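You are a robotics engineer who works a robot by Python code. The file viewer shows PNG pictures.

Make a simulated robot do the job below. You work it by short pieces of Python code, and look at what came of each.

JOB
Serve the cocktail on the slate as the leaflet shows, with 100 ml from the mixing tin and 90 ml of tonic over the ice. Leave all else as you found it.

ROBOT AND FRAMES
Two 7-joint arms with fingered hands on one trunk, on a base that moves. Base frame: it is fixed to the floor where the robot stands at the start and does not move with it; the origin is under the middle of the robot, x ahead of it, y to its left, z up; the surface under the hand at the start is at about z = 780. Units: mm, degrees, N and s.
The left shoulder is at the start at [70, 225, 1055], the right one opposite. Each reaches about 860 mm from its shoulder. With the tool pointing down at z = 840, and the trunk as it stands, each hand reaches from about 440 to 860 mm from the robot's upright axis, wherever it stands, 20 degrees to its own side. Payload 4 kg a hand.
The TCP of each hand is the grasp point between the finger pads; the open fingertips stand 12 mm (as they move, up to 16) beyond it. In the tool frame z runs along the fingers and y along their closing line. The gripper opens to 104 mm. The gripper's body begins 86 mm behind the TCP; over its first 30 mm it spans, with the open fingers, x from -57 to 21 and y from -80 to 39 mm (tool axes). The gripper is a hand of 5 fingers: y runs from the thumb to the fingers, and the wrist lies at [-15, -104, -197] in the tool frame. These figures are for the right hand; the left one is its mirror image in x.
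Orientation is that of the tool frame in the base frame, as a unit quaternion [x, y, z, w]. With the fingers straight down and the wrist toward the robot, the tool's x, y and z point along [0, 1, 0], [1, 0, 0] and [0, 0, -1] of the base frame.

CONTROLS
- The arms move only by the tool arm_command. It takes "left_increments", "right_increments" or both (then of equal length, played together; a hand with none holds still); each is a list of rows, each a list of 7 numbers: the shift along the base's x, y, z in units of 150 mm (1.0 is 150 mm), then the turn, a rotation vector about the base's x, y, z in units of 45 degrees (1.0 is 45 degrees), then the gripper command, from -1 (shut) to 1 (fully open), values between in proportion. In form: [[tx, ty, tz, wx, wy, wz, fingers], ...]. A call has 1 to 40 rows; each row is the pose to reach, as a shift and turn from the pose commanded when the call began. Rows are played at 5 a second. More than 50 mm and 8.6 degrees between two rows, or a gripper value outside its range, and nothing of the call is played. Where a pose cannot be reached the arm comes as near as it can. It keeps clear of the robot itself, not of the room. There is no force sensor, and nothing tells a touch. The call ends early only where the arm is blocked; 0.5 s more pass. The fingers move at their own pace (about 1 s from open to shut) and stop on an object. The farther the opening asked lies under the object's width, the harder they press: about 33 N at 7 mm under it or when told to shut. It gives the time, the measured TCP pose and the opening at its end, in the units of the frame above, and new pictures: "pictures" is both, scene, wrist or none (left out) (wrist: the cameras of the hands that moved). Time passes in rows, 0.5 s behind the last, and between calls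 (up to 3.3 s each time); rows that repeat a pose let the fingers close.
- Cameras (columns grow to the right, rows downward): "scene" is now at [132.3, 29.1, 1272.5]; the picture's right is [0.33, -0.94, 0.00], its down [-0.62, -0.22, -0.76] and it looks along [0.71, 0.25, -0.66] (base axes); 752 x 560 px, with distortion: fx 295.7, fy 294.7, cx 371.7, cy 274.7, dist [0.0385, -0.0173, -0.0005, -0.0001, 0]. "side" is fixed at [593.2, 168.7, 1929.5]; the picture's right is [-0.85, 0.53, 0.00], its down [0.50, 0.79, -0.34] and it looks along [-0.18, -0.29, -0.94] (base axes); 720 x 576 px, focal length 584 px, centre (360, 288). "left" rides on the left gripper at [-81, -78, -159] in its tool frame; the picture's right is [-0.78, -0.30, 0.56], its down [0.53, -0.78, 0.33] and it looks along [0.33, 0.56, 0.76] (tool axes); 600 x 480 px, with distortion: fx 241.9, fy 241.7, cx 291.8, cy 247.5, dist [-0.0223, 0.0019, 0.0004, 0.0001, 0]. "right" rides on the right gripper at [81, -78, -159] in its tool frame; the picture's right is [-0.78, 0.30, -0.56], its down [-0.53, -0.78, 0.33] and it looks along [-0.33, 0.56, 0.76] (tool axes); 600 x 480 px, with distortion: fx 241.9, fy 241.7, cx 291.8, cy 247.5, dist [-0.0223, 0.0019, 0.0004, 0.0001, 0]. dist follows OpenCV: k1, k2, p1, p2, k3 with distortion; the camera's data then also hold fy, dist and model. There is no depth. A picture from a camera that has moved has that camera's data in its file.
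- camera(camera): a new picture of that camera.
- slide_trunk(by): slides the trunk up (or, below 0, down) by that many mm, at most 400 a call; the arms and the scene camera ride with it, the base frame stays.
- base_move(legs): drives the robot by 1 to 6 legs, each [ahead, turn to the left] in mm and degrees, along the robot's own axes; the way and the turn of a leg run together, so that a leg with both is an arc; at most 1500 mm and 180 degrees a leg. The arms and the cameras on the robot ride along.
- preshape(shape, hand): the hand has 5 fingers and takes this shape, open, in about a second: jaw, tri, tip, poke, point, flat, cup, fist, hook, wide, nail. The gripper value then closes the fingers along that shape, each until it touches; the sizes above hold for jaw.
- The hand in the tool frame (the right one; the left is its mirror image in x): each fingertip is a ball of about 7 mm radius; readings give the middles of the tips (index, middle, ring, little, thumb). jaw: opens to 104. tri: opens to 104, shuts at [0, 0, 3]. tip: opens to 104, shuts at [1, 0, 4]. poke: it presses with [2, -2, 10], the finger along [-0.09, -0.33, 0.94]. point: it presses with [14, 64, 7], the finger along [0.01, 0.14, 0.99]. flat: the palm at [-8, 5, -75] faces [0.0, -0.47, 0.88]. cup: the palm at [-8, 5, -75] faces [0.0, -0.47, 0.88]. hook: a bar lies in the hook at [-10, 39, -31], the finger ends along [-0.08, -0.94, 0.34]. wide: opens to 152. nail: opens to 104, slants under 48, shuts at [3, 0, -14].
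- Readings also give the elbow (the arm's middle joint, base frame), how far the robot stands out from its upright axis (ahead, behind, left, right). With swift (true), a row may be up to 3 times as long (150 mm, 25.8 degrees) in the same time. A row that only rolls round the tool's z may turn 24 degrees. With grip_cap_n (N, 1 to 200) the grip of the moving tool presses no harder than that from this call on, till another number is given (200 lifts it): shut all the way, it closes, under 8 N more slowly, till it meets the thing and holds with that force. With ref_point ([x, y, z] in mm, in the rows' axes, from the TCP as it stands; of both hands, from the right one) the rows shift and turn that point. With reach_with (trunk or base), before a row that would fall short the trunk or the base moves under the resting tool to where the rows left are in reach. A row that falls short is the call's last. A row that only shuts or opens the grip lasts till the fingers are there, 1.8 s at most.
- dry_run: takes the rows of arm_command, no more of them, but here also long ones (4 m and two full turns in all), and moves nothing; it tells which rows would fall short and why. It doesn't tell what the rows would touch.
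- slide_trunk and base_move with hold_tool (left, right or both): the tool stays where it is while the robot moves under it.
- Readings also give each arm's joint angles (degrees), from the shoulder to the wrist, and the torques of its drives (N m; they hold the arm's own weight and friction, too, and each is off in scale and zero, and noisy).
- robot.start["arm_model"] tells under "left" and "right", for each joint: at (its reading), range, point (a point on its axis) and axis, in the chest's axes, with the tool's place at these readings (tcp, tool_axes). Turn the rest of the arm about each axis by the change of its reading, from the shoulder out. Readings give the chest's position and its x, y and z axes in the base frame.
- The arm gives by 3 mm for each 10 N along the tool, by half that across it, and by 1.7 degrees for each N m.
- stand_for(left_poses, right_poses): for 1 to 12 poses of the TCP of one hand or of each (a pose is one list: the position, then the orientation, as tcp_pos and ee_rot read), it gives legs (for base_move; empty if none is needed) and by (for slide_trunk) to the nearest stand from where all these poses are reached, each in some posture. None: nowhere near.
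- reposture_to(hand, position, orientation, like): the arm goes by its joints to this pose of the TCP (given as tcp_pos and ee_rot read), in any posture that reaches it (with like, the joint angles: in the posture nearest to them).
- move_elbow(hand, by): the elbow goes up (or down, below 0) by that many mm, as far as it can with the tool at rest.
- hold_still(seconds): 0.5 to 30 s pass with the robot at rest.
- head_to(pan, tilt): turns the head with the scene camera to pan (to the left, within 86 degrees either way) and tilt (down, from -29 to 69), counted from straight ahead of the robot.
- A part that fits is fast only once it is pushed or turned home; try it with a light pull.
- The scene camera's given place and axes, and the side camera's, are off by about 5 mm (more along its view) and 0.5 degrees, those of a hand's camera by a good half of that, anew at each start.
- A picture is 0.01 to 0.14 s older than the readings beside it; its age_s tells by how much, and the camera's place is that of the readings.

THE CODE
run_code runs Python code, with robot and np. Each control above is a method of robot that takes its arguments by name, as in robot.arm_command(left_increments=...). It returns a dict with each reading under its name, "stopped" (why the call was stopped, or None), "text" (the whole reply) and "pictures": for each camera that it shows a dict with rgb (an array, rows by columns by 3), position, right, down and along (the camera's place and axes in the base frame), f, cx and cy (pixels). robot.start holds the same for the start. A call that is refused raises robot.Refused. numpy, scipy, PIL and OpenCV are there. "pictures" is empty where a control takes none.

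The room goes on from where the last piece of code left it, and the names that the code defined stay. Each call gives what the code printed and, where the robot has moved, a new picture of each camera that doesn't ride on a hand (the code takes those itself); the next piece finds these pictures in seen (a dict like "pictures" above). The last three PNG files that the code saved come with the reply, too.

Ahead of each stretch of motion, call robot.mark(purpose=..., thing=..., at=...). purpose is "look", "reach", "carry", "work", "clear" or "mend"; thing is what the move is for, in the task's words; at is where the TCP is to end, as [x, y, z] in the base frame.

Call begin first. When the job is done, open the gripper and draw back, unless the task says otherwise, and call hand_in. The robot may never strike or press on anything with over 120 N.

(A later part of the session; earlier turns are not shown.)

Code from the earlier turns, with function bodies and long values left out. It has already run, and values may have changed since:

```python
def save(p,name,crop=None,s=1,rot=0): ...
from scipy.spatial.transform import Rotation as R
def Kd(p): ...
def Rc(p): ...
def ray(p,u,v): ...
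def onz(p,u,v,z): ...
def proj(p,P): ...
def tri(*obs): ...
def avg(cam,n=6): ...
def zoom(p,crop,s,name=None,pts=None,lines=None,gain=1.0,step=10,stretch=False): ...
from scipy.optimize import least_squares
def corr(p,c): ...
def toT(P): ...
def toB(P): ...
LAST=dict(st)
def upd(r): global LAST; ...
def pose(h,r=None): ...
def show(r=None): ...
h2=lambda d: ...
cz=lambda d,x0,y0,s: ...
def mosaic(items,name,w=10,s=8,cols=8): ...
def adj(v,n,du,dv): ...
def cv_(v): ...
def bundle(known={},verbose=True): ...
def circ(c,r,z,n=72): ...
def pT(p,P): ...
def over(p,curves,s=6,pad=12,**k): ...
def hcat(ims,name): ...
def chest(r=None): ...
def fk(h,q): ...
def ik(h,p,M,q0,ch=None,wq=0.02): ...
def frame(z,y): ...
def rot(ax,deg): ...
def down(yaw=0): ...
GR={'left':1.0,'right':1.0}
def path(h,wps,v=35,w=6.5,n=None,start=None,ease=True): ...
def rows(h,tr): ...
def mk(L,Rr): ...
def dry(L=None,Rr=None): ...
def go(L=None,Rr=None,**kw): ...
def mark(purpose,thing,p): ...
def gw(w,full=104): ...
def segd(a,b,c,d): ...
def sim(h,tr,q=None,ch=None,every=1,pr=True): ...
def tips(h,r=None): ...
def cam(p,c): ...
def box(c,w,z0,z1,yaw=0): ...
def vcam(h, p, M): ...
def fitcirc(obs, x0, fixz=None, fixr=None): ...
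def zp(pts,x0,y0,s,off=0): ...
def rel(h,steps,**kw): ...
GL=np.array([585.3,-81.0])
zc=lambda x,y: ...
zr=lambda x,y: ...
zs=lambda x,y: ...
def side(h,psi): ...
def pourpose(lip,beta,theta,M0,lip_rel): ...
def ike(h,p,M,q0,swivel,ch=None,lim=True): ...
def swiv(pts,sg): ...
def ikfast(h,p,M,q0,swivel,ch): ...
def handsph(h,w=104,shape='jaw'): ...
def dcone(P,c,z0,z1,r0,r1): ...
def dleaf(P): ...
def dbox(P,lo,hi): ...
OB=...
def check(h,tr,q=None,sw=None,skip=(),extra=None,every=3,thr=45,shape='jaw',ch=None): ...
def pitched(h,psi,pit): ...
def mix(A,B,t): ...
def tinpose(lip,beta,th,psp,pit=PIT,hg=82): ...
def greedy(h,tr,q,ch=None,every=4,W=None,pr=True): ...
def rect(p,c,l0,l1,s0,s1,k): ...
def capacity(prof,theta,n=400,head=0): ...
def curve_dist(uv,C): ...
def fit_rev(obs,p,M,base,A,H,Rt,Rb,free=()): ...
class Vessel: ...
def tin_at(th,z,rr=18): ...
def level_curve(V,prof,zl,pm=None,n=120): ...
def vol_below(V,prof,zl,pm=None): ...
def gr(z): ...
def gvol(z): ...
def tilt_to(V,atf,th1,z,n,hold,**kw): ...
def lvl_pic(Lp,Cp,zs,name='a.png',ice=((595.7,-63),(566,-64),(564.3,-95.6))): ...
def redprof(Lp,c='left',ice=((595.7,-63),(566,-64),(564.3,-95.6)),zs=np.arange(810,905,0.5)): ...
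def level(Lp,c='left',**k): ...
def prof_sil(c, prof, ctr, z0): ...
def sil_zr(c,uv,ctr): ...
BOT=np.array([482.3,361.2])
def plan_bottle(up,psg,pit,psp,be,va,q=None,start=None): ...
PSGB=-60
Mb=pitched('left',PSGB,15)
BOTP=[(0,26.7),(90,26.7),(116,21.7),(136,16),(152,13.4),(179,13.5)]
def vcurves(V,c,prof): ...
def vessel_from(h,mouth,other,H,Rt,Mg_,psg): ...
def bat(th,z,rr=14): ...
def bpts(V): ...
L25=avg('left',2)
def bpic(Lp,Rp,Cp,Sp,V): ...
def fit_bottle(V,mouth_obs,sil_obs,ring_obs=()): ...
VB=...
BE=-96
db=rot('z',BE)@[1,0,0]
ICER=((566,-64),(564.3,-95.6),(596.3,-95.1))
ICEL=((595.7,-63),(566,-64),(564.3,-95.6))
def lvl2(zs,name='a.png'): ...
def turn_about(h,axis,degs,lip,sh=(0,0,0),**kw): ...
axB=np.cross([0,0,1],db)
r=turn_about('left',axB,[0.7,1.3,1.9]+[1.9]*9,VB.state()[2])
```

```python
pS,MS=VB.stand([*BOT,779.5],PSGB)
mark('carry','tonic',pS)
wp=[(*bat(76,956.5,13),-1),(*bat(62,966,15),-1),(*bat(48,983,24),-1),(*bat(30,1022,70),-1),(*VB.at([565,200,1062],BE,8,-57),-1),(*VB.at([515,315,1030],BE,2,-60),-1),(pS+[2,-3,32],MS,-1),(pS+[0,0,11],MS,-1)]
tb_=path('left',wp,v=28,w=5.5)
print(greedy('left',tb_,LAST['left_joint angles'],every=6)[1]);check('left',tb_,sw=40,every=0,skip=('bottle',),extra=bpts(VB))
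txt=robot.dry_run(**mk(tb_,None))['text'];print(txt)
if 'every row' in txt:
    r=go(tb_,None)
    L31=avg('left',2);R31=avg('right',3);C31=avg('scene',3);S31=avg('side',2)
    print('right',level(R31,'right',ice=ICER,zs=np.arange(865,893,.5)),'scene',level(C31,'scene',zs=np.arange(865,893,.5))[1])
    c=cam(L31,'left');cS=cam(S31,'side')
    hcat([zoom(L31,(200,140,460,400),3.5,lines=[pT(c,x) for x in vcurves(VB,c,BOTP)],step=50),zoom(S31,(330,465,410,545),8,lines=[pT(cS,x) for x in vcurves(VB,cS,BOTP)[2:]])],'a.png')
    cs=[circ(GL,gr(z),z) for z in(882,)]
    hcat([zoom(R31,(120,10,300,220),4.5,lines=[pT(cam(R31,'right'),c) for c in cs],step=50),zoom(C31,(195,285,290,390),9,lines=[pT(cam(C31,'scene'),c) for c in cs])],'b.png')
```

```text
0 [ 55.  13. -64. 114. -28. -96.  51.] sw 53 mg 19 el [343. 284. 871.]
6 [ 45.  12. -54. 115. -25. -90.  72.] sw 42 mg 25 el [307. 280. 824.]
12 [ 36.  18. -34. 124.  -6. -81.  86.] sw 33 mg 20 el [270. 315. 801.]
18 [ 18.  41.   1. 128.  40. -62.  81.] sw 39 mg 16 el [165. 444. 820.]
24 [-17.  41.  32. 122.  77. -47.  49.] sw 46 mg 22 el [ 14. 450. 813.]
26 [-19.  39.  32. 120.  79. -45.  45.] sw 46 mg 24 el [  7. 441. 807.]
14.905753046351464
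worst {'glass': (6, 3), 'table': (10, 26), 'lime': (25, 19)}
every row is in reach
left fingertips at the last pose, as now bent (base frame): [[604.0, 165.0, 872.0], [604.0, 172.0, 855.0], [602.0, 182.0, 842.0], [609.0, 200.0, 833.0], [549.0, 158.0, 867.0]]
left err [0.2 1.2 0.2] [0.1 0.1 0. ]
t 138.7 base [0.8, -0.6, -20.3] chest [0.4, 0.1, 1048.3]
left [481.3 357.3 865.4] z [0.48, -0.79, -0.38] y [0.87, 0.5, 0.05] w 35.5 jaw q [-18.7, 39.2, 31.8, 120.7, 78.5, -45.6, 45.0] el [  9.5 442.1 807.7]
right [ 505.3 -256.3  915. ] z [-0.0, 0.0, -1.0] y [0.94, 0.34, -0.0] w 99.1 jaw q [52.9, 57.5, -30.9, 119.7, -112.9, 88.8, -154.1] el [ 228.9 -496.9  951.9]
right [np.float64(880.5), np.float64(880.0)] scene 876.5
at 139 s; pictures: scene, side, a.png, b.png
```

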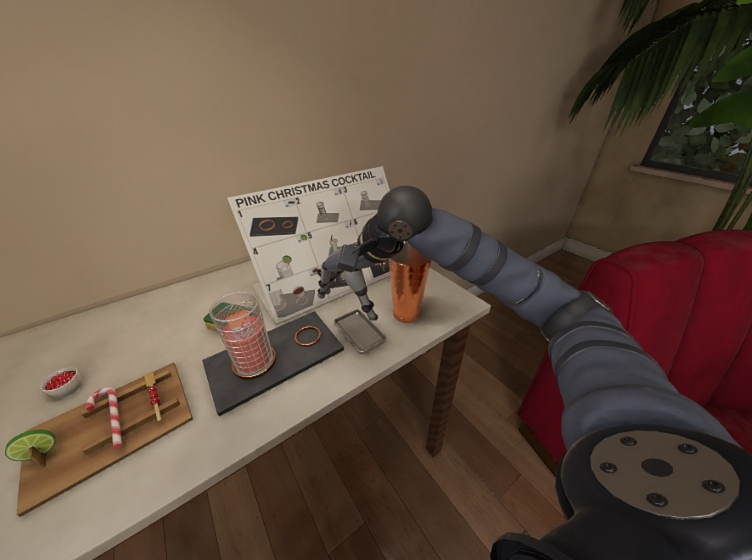

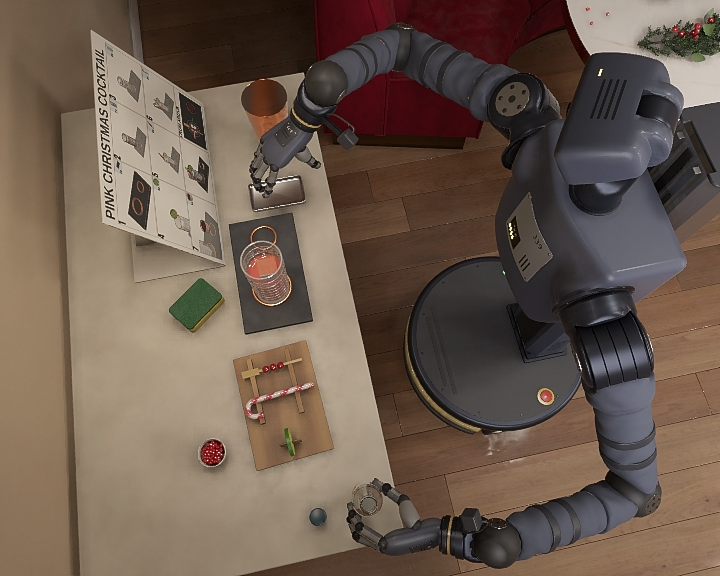

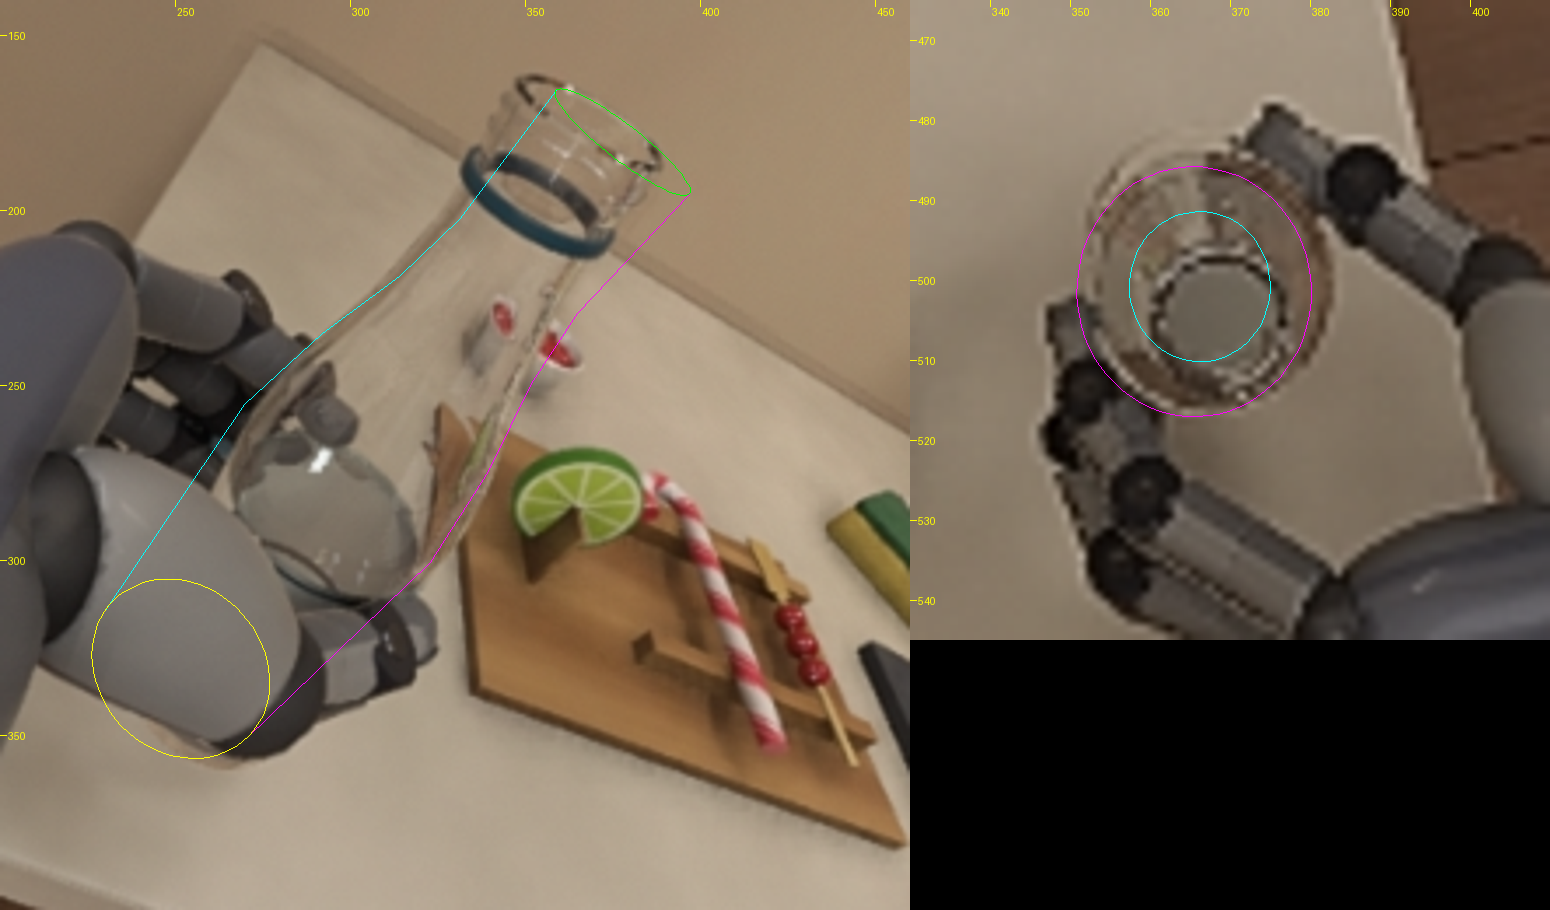

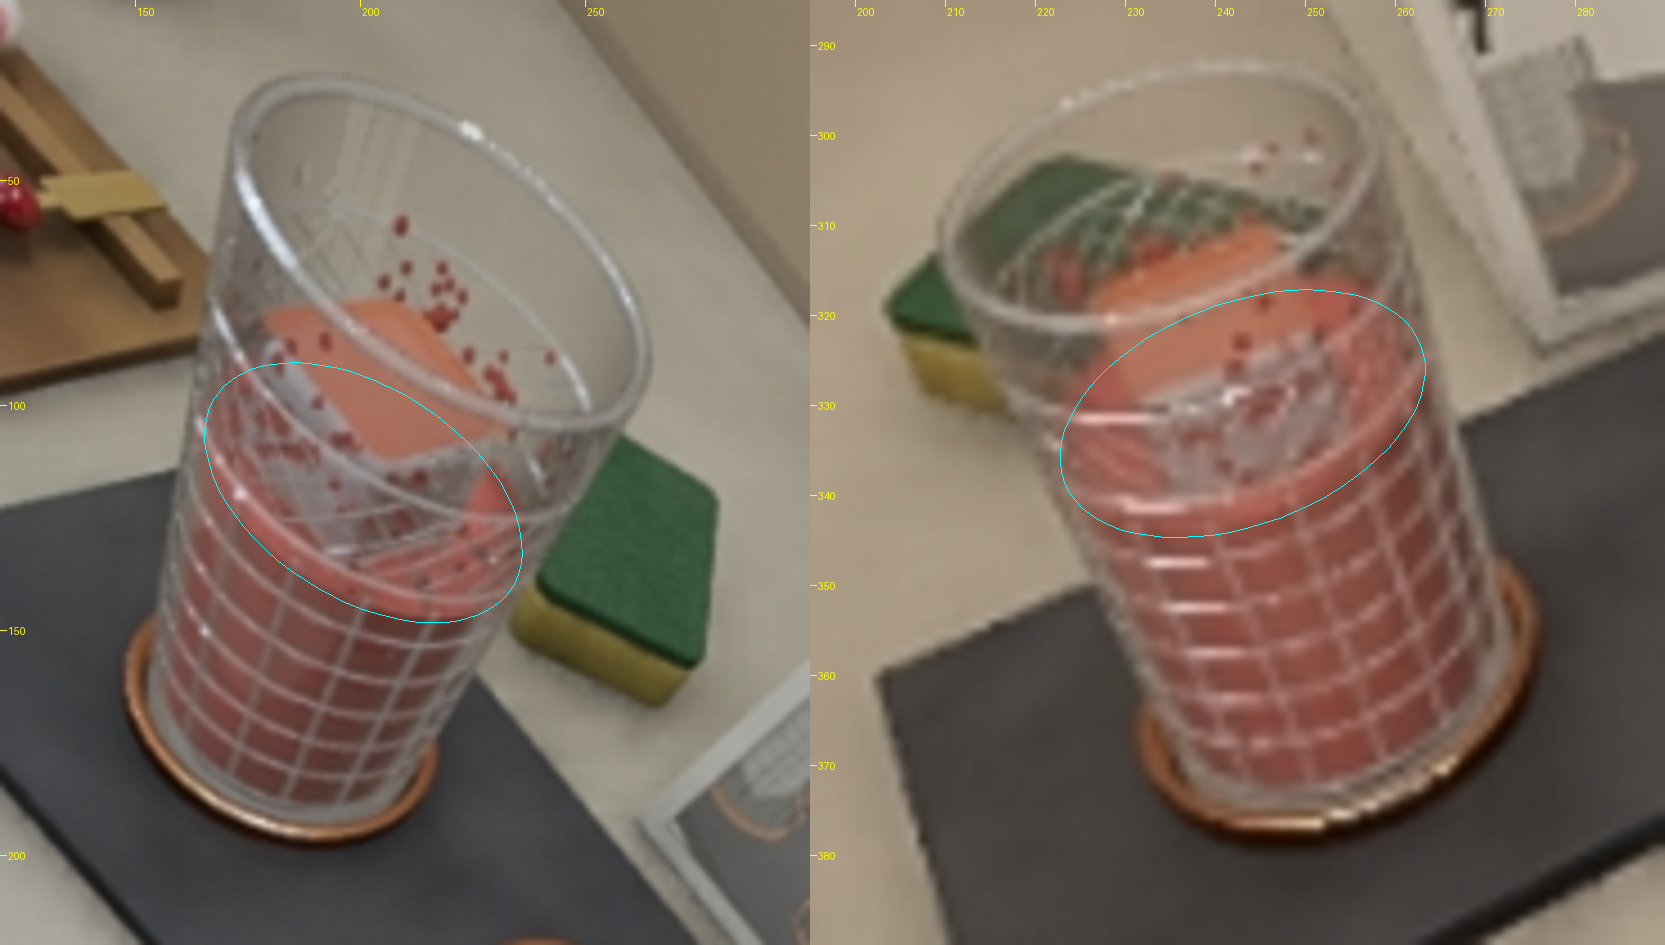

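```python
import inspect
print(OB)
show()
```

```text
{'tin': <function <lambda> at 0x7f3a943b77e0>, 'glass': <function <lambda> at 0x7f3a943b7e20>, 'bottle': <function <lambda> at 0x7f3a943d77e0>, 'leaf': <function dleaf at 0x7f3a943b7240>, 'table': <function <lambda> at 0x7f3a943b7060>, 'slate': <function <lambda> at 0x7f3a943b6fc0>, 'board': <function <lambda> at 0x7f3a943b67a0>, 'lime': <function <lambda> at 0x7f3a943b6e80>, 'tray': <function <lambda> at 0x7f3a943b6de0>}
t 138.7 base [0.8, -0.6, -20.3] chest [0.4, 0.1, 1048.3]
left [481.3 357.3 865.4] z [0.48, -0.79, -0.38] y [0.87, 0.5, 0.05] w 35.5 jaw q [-18.7, 39.2, 31.8, 120.7, 78.5, -45.6, 45.0] el [  9.5 442.1 807.7]
right [ 505.3 -256.3  915. ] z [-0.0, 0.0, -1.0] y [0.94, 0.34, -0.0] w 99.1 jaw q [52.9, 57.5, -30.9, 119.7, -112.9, 88.8, -154.1] el [ 228.9 -496.9  951.9]
at 139 s; pictures: none, as the robot has not moved
```

```python
print([m for m in dir(VB) if not m.startswith('__')])
L32=avg('left');S32=avg('side');C32=avg('scene')
cl,cs,cc=cam(L32,'left'),cam(S32,'side'),cam(C32,'scene')
V2=fit_bottle(VB,[(cl,368,175.5),(cs,368.5,505)],[],[(cl,353.5,197.5)])
print(VB.state() if True else '')
print(V2.state())
ims=[]
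for c in (cl,cs,cc):
    try: ims.append(over(c,vcurves(V2,c,BOTP),s=4 if c is cl else 6,pad=20))
    except Exception as e: print(e)
hcat(ims,'a.png');save(L32,'b.png')
```

```text
['A', 'H', 'Mup', 'Rt', 'at', 'base', 'h', 'psg', 'pts', 'stand', 'state']
rms 0.41 [ 3.   1.6 -6.3  0.9 -0.8  3.1]
(np.float64(0.13594506263834272), np.float64(-44.79008039627155), array([491.2, 353.9, 969.6]))
(np.float64(3.8481428575363603), np.float64(101.36046848443603), array([478.3, 380.9, 968.5]))
at 139 s; pictures: b.png
```

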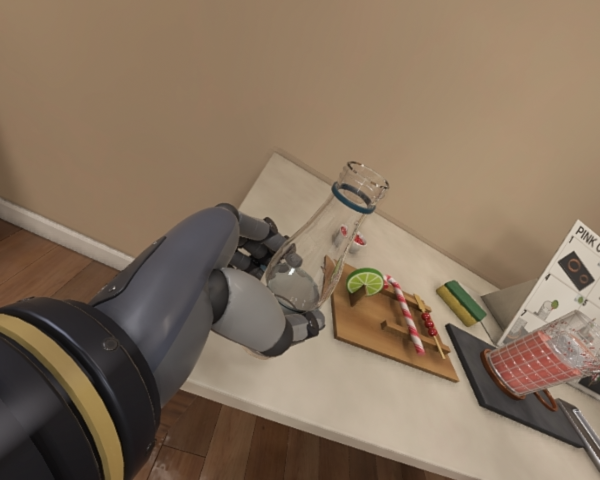

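View a.png

```text
The path a.png is not an absolute path, it should start with `/`. Maybe you meant /a.png?
```

```python
hcat(ims,'a.png')
zoom(L32,(240,150,410,350),5,'b.png',stretch=True)
import os;print(os.getcwd())
```

```text
/workdir/runs/start0
at 139 s; pictures: b.png
```

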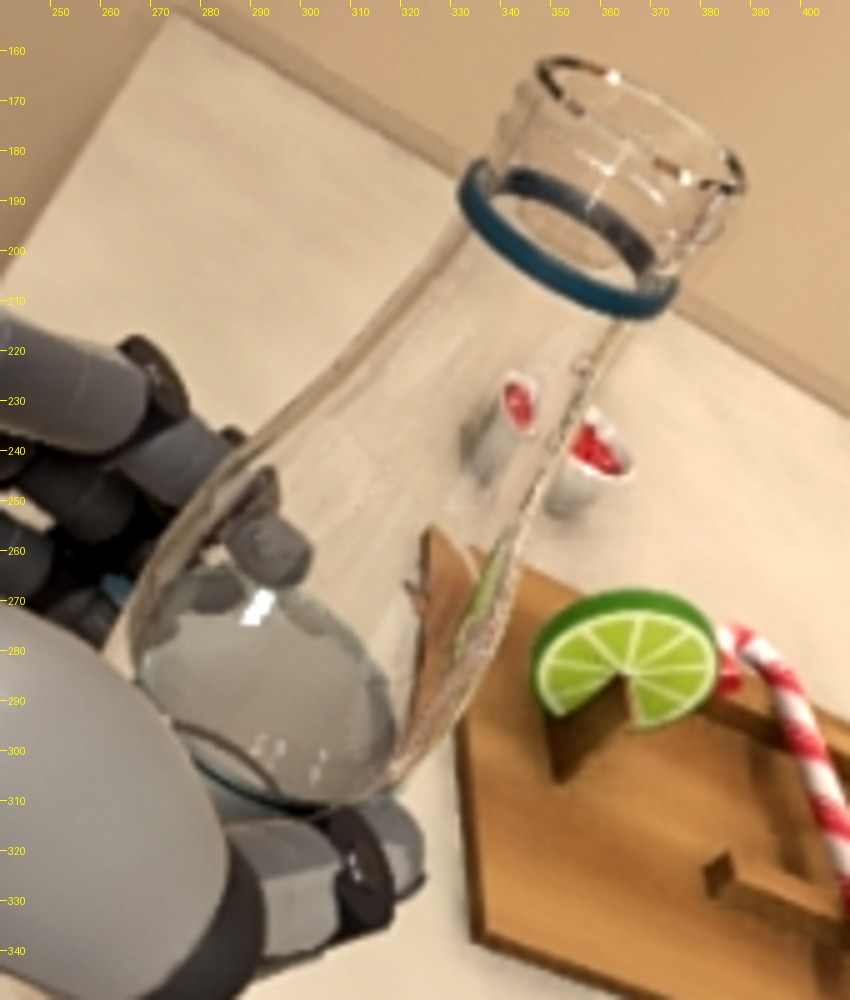

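```python
print([i.size for i in ims])
hcat([over(cl,vcurves(V2,cl,BOTP),s=4,pad=20),over(cs,vcurves(V2,cs,BOTP),s=7,pad=20)],'c.png')
```

```text
[(792, 944), (420, 432), (1920, 1656)]
at 139 s; pictures: c.png
```

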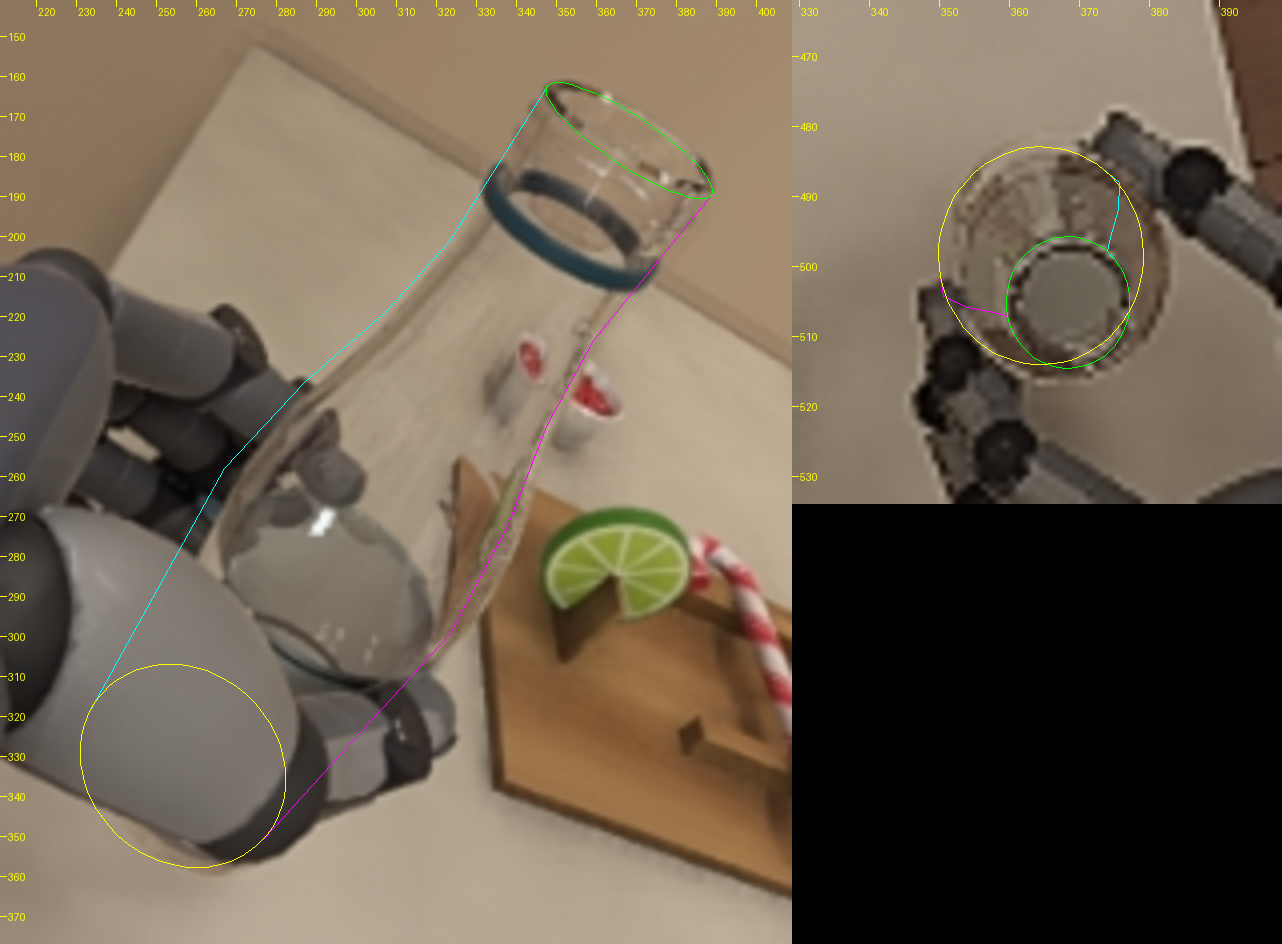

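```python
sil=zp([(400,300),(300,395),(200,485),(140,575),(110,650),(605,380),(548,490),(507,640),(462,720),(415,785)],240,150,5)
sil2=zp([(1168,262),(1150,340),(1060,378),(955,300),(1000,165),(1080,160)],328.9,464,7,792)
print(sil2)
V2=fit_bottle(VB,[(cl,368,175.5),(cs,368.5,505)],[(cl,sil)],[(cl,353.5,197.5)])
print(V2.state());p,M=pose('left');print('base',p+M@V2.base)
cur=lambda V,c: vcurves(V,c,BOTP)+[circ([0,0],26.7,90)@(M@V.A).T+p+M@V.base]
hcat([over(cl,cur(V2,cl),s=4,pad=20),over(cs,cur(V2,cs),s=9,pad=20)],'c.png')
```

```text
[(382.6142857142857, 501.42857142857144), (380.04285714285714, 512.5714285714286), (367.18571428571425, 518.0), (352.18571428571425, 506.85714285714283), (358.6142857142857, 487.57142857142856), (370.04285714285714, 486.85714285714283)]
rms 0.93 [ 3.   1.7 -6.7  4.1 -4.   2.9]
(np.float64(6.024507199378296), np.float64(92.38751728872992), array([480. , 381.4, 968.3]))
base [481.3 350.7 791.5]
at 139 s; pictures: c.png
```

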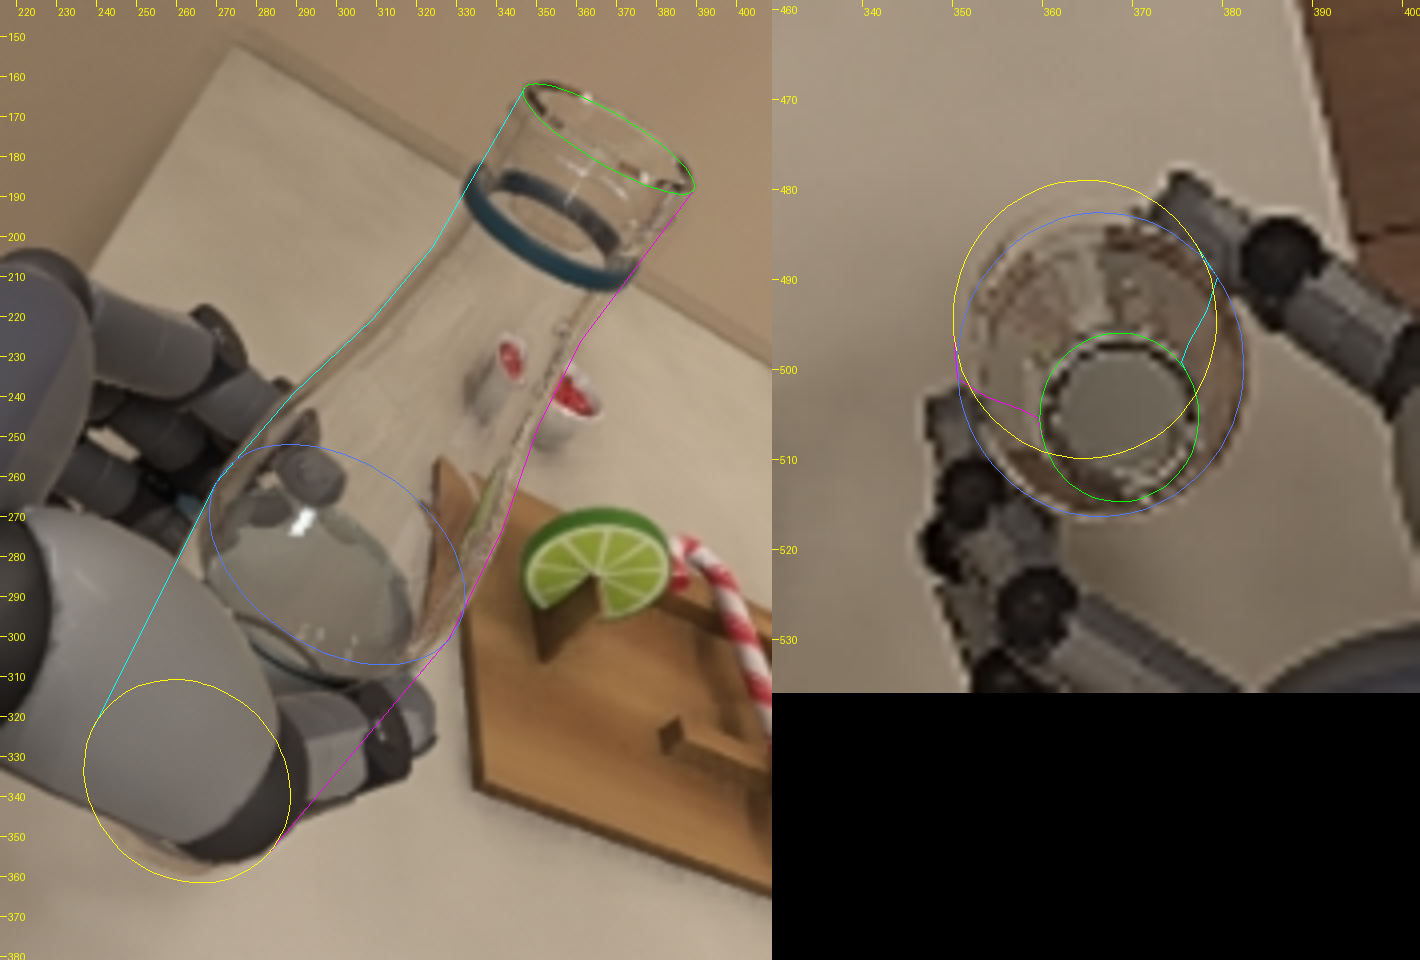

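```python
m0=VB.base+VB.A@[0,0,179];o0=VB.base+VB.A@[0,0,60]
def mdl(x): return vessel_from('left',m0+x[:3],o0+VB.A@[x[3],x[4],0],179,12,Mb,PSGB)
bedge=np.array([(240,348.5),(250,355.5),(262,359),(271,357.5)])
def f(x):
    W=mdl(x);res=[];T=lambda P:P@(M@W.A).T+p+M@W.base
    for c,u,v in [(cl,368,175.5),(cs,368.5,505)]: res.append(pT(c,T(np.array([0,0,179.])))[0]-[u,v])
    res.append(pT(cl,T(np.array([0,0,161+x[5]])))[0]-[353.5,197.5])
    res.append(pT(cs,T(np.array([0,0,90.])))[0]-[366.8,499.8])
    k=vcurves(W,cl,BOTP);res.append(0.5*np.minimum(*[curve_dist(np.array(sil),pT(cl,kk)) for kk in k[:2]]))
    res.append(0.7*curve_dist(bedge,pT(cl,k[3])))
    return np.r_[np.concatenate(res),x[5]*.3]
s=least_squares(f,np.array([3,1.7,-6.5,2,-2,3.]));print(s.x,np.sqrt(np.mean(s.fun**2)))
V3=mdl(s.x);print(V3.state(),p+M@V3.base)
pS,MS=V3.stand([*BOT,779.0],PSGB);print(pS,MS,np.degrees(R.from_matrix(MS@M.T).as_rotvec()))
tr=path('left',[(pS+[0,0,6],MS,-1),(pS,MS,-1)],v=5,w=2.5)
print(len(tr));greedy('left',tr,LAST['left_joint angles'],every=2);check('left',tr,skip=('bottle',),every=0)
for t in tr: print((t[0]+t[1]@V3.base).round(1),V3.state((t[0],t[1]))[0].round(1))
```

```text
[ 3.   1.3 -6.6  3.8 -2.9  3. ] 0.6563504351531582
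(np.float64(5.588690986340148), np.float64(97.86755973634551), array([478.6, 381.1, 968.3])) [482.6 352.  791.4]
[481.9 359.4 853.2] [[-0.2  0.9  0.5]
 [ 0.4  0.5 -0.8]
 [-0.9  0.1 -0.5]] [ 5.4  0.7 -0. ]
6
0 [-19.  39.  32. 120.  78. -46.  45.] sw 47 mg 24 el [  7. 443. 808.]
2 [-19.  41.  31. 121.  76. -46.  45.] sw 48 mg 23 el [  8. 448. 812.]
4 [-19.  41.  31. 121.  75. -46.  44.] sw 48 mg 23 el [  6. 448. 812.]
5 [-19.  41.  31. 121.  75. -46.  44.] sw 48 mg 23 el [  6. 447. 812.]
worst {'table': (35, 5)}
[482.6 352.9 791. ] 5.1
[482.6 355.6 789.7] 3.7
[482.5 359.5 786.8] 1.4
[482.3 361.2 782.8] 0.1
[482.3 361.2 779.9] 0.1
[482.3 361.2 779. ] 0.1
at 139 s; pictures: none, as the robot has not moved
```

```python
VB=V3
mark('carry','tonic bottle',pS)
tq0=np.array(LAST['left_joint torques']) if 'left_joint torques' in LAST else None
print([k for k in LAST if k.startswith('left')])
r=go(L=tr)
L33=avg('left');S33=avg('side');cl,cs=cam(L33,'left'),cam(S33,'side');p,M=pose('left')
print(VB.state(),p+M@VB.base)
hcat([over(cl,cur(VB,cl),s=4,pad=20),over(cs,cur(VB,cs),s=9,pad=20)],'c.png')
for k in LAST:
    if 'torq' in k: print(k,LAST[k])
```

```text
['left_tcp_pos', 'left_ee_rot', 'left_gripper_width', 'left_shape', 'left_fingertips', 'left_joint angles', 'left_joint torques', 'left_elbow', "left joints allow a turn about the tool's z of"]
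left err [-0.9 -0.8 -0.1] [-0.3 -0.2  0.1]
t 140.0 base [0.8, -0.6, -20.3] chest [0.5, 0.1, 1048.3]
left [481.  358.6 853.1] z [0.47, -0.75, -0.46] y [0.87, 0.49, 0.09] w 35.5 jaw q [-19.2, 40.3, 30.8, 120.8, 74.7, -45.5, 43.9] el [  2.7 447.3 813.6]
right [ 505.4 -256.3  914.9] z [-0.0, 0.0, -1.0] y [0.94, 0.34, -0.0] w 99.1 jaw q [52.9, 57.5, -30.9, 119.7, -112.9, 88.8, -154.1] el [ 228.9 -496.9  951.9]
(np.float64(0.46210512386851715), np.float64(119.57582055297449), array([475. , 371.7, 957.8])) [481.6 360.1 778.9]
left_joint torques [5.13, 9.3, 4.96, 4.82, 0.66, 1.85, -0.04]
right_joint torques [13.63, 4.34, 6.5, 1.52, -0.29, -0.71, -0.17]
at 140 s; pictures: scene, side, c.png
```

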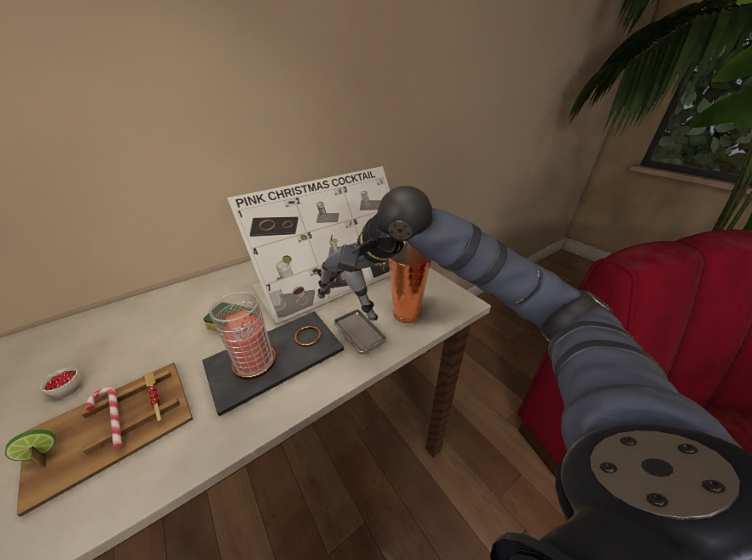

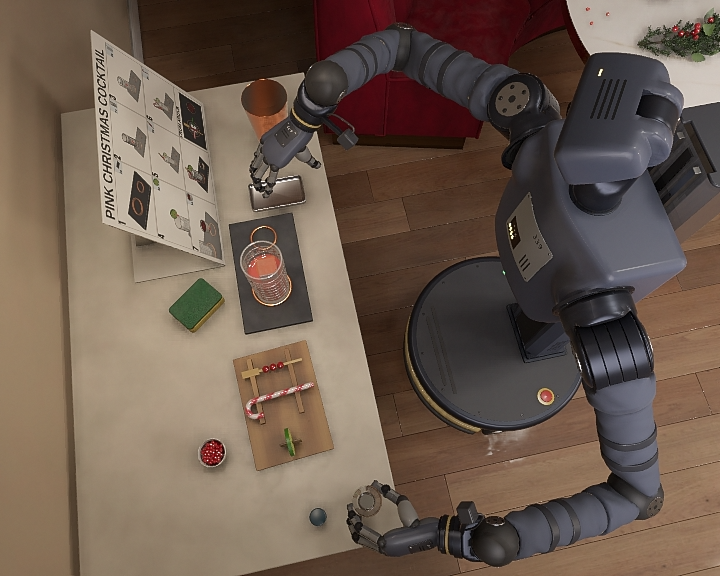

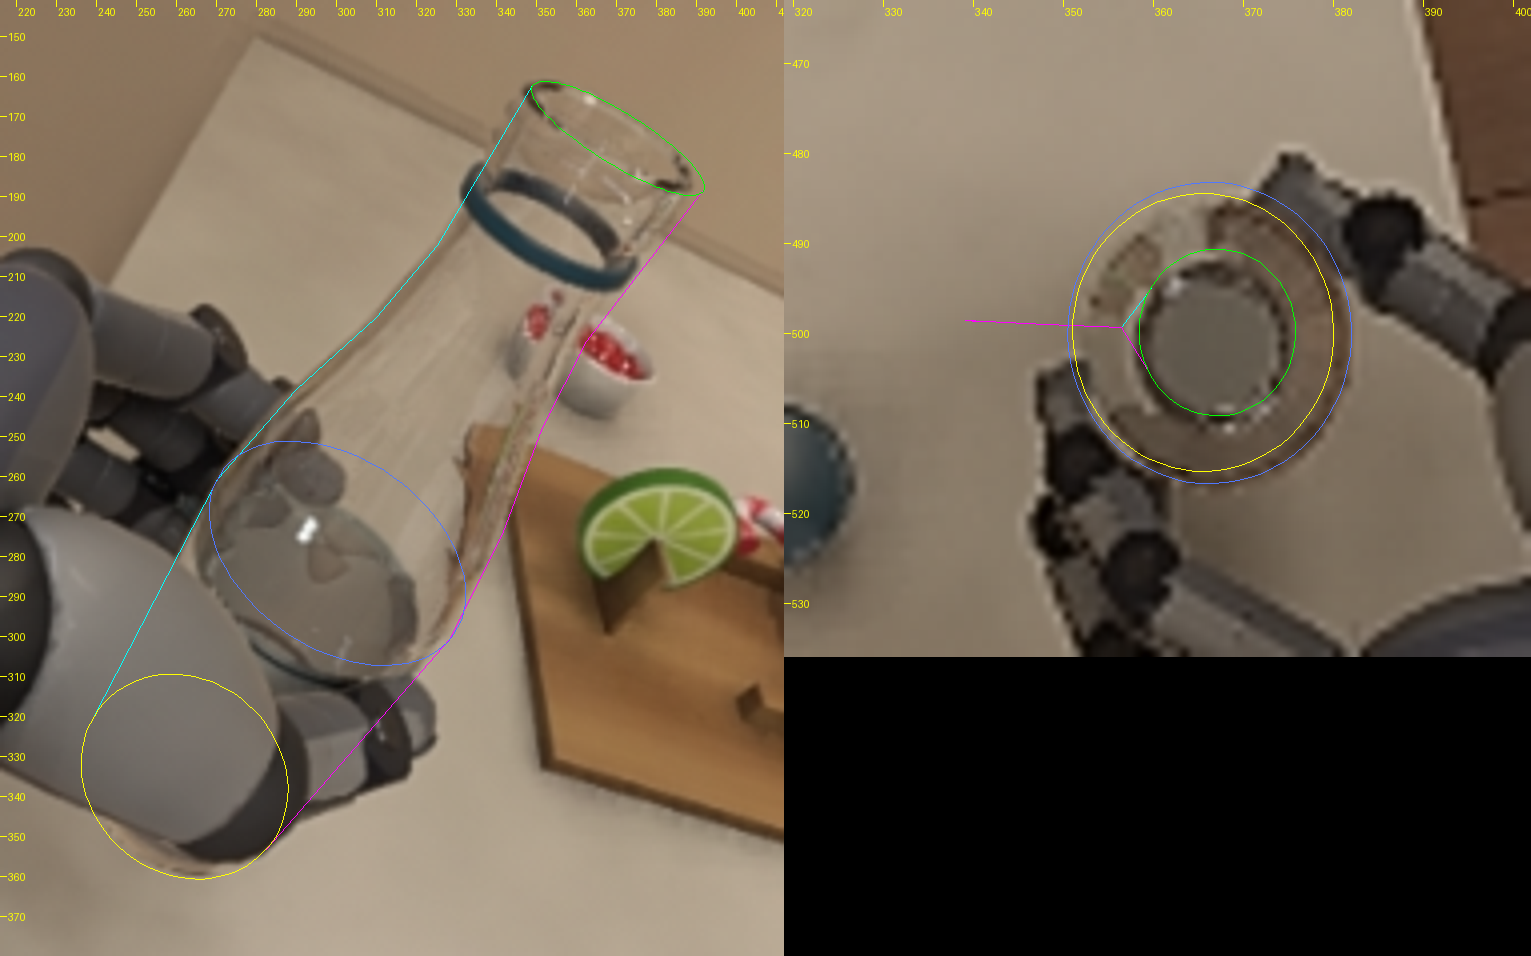

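```python
print(tq0,LAST['left_joint torques'])
C33=avg('scene')
hcat([zoom(L33,(352,250,425,310),10),zoom(L32,(340,260,410,320),10)],'a.png')
hcat([zoom(S33,(265,415,320,470),12),zoom(C33,(0,415,70,480),10)],'b.png')
```

```text
[5.2 9.9 5.7 4.4 0.8 1.7 0.1] [5.13, 9.3, 4.96, 4.82, 0.66, 1.85, -0.04]
at 140 s; pictures: a.png, b.png
```

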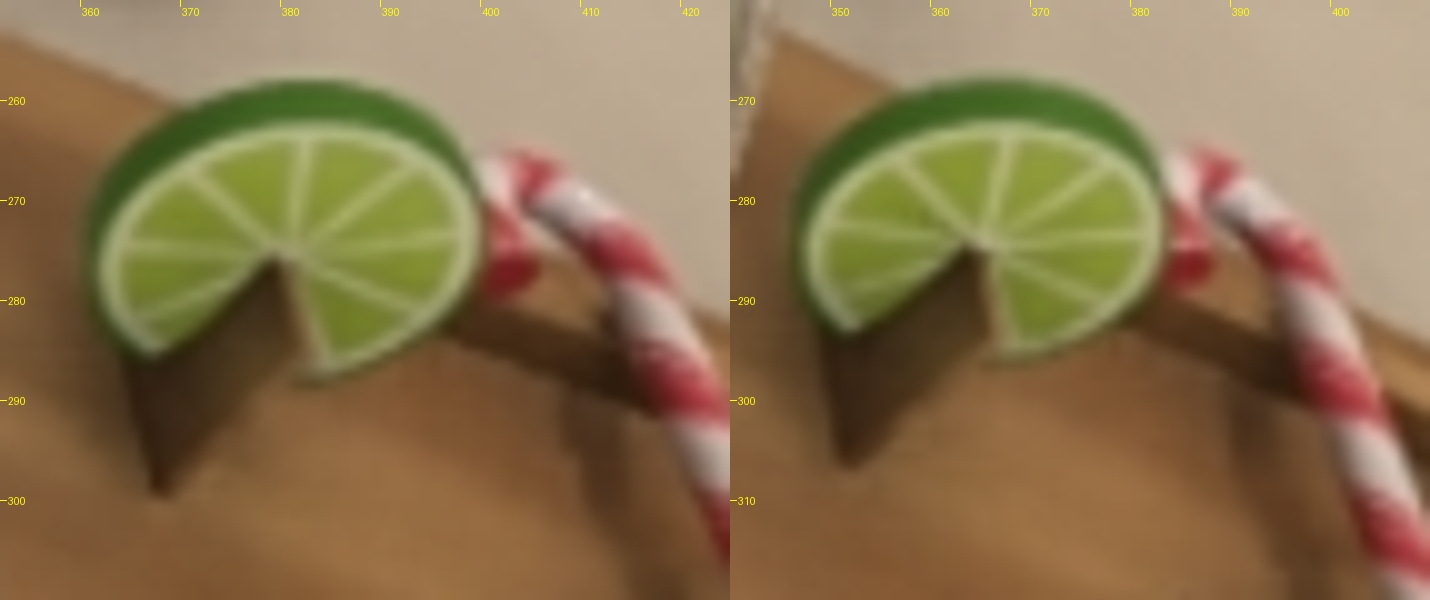

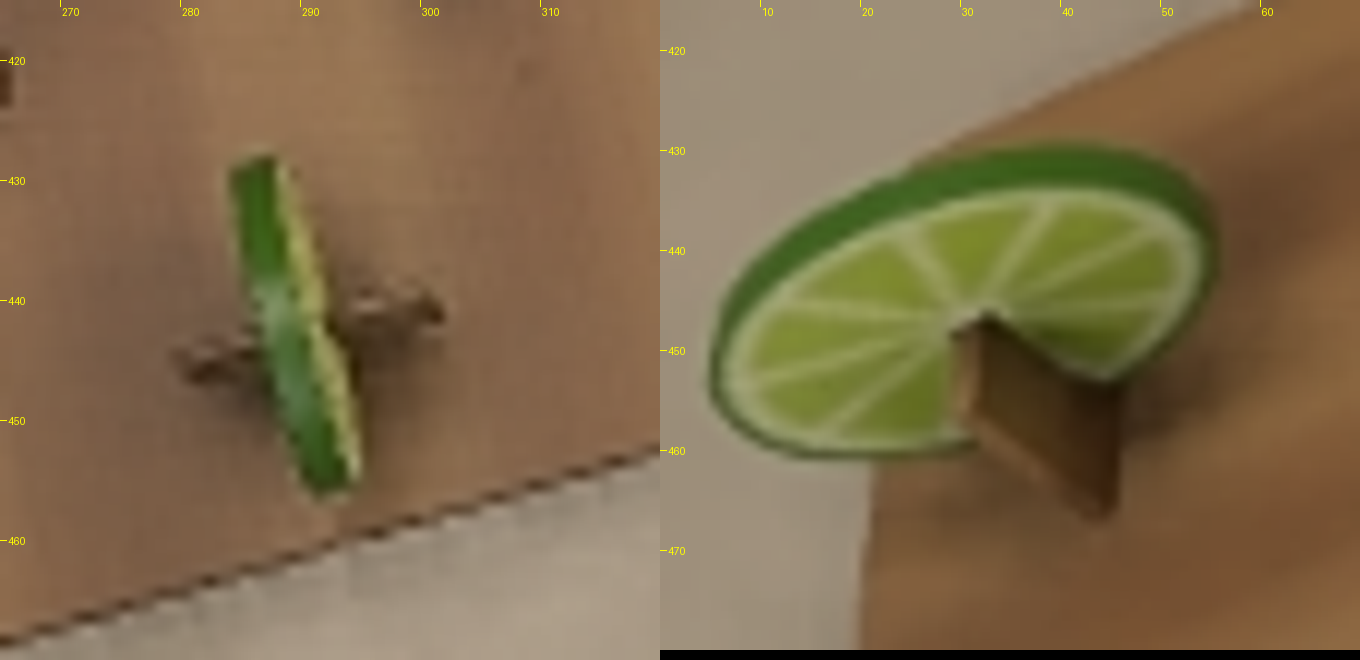

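```python
c33=cam(C33,'scene');s33=cam(S33,'side');l33=cam(L33,'left');l32=cam(L32,'left')
def disc(c,yaw,Rr,da=0,n=96):
    t=np.linspace(0,2*np.pi,n+1);return np.array(c)+np.c_[np.full(n+1,da),Rr*np.cos(t),Rr*np.sin(t)]@rot('z',yaw).T
from scipy.spatial import ConvexHull
def hull(P): h=ConvexHull(P);v=list(h.vertices);return P[v+v[:1]]
# silhouettes (rind) and pith outer edge
silL=zp([(84,260),(100,200),(160,130),(230,90),(310,78),(390,95),(450,140),(484,220),(470,290),(410,345),(340,378),(105,325)],352,250,10)
pithL=zp([(98,270),(125,205),(200,148),(310,120),(400,135),(460,180),(479,235),(445,305),(370,355)],352,250,10)
silC=zp([(708,365),(735,295),(820,220),(930,165),(1060,142),(1160,165),(1215,240),(1185,320),(900,460),(800,455),(730,420)],0,415,10,660)
pithC=zp([(722,380),(770,295),(900,222),(1070,187),(1170,210),(1201,265),(1160,335),(880,450),(780,440)],0,415,10,660)
silS=zp([(229,175),(238,260),(262,380),(298,485),(325,502),(361,470),(345,360),(318,260),(288,168),(262,157)],265,415,12)
def f(x):
    c=x[:3];res=[]
    both=np.vstack([disc(c,x[3],x[4],-x[5]/2),disc(c,x[3],x[4],x[5]/2)])
    for cm,pts in((l33,silL),(c33,silC),(s33,silS)): res.append(curve_dist(np.array(pts),hull(pT(cm,both))))
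    for cm,pts in((l33,pithL),(c33,pithC)): res.append(curve_dist(np.array(pts),pT(cm,disc(c,x[3],x[6],-x[5]/2))))
    return np.concatenate(res)
s=least_squares(f,[597,234,823.5,4,27,7,25]);print(s.x,np.sqrt(np.mean(s.fun**2)))
LM=s.x.copy()
cv=[disc(LM[:3],LM[3],LM[4],-LM[5]/2),disc(LM[:3],LM[3],LM[4],LM[5]/2),LM[:3]+np.array([[-LM[5]/2,0,0],[-LM[5]/2,0,-27]])]
hcat([over(l33,cv,s=9),over(c33,cv,s=8),over(s33,cv,s=10)],'a.png')
```

```text
[596.6 234.5 822.8   4.4  25.3   7.4  24.2] 0.508146420601345
at 140 s; pictures: a.png
```

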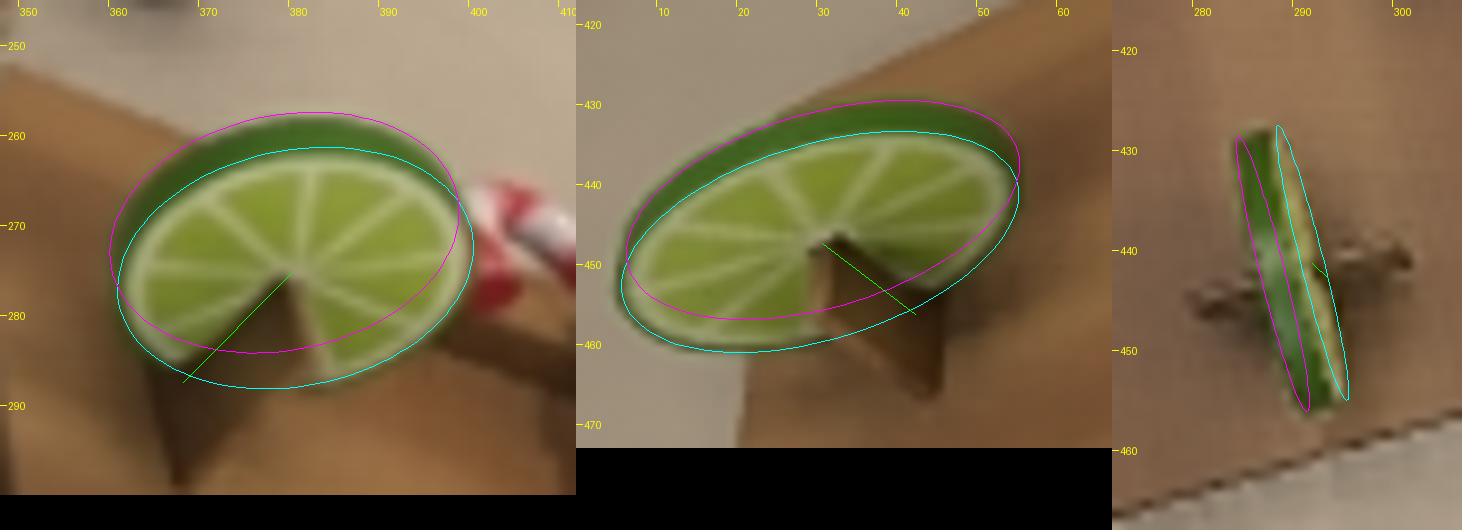

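```python
mark('look','garnishes on the board',pose('left')[0])
r=upd(robot.head_to(pan=-3,tilt=42))
C34=avg('scene',8);c34=cam(C34,'scene')
p,M=pose('left')
print([ (z,np.round(gr(z),1)) for z in (800,850,900,916,940)])
hcat([over(c34,cv,s=8),over(c34,cur(VB,c34),s=4),over(c34,[circ(GL,39,941),circ([585.1,-194.9],26,799)],s=5)],'a.png')
print(LAST['left_fingertips'])
```

```text
[(800, np.float64(32.3)), (850, np.float64(33.6)), (900, np.float64(35.1)), (916, np.float64(35.6)), (940, np.float64(36.3))]
[[-6.8, 27.8, 4.4], [12.0, 30.1, 4.8], [27.0, 27.8, -0.5], [42.9, 37.7, -12.8], [-3.6, -26.2, 2.7]]
at 141 s; pictures: scene, side, a.png
```

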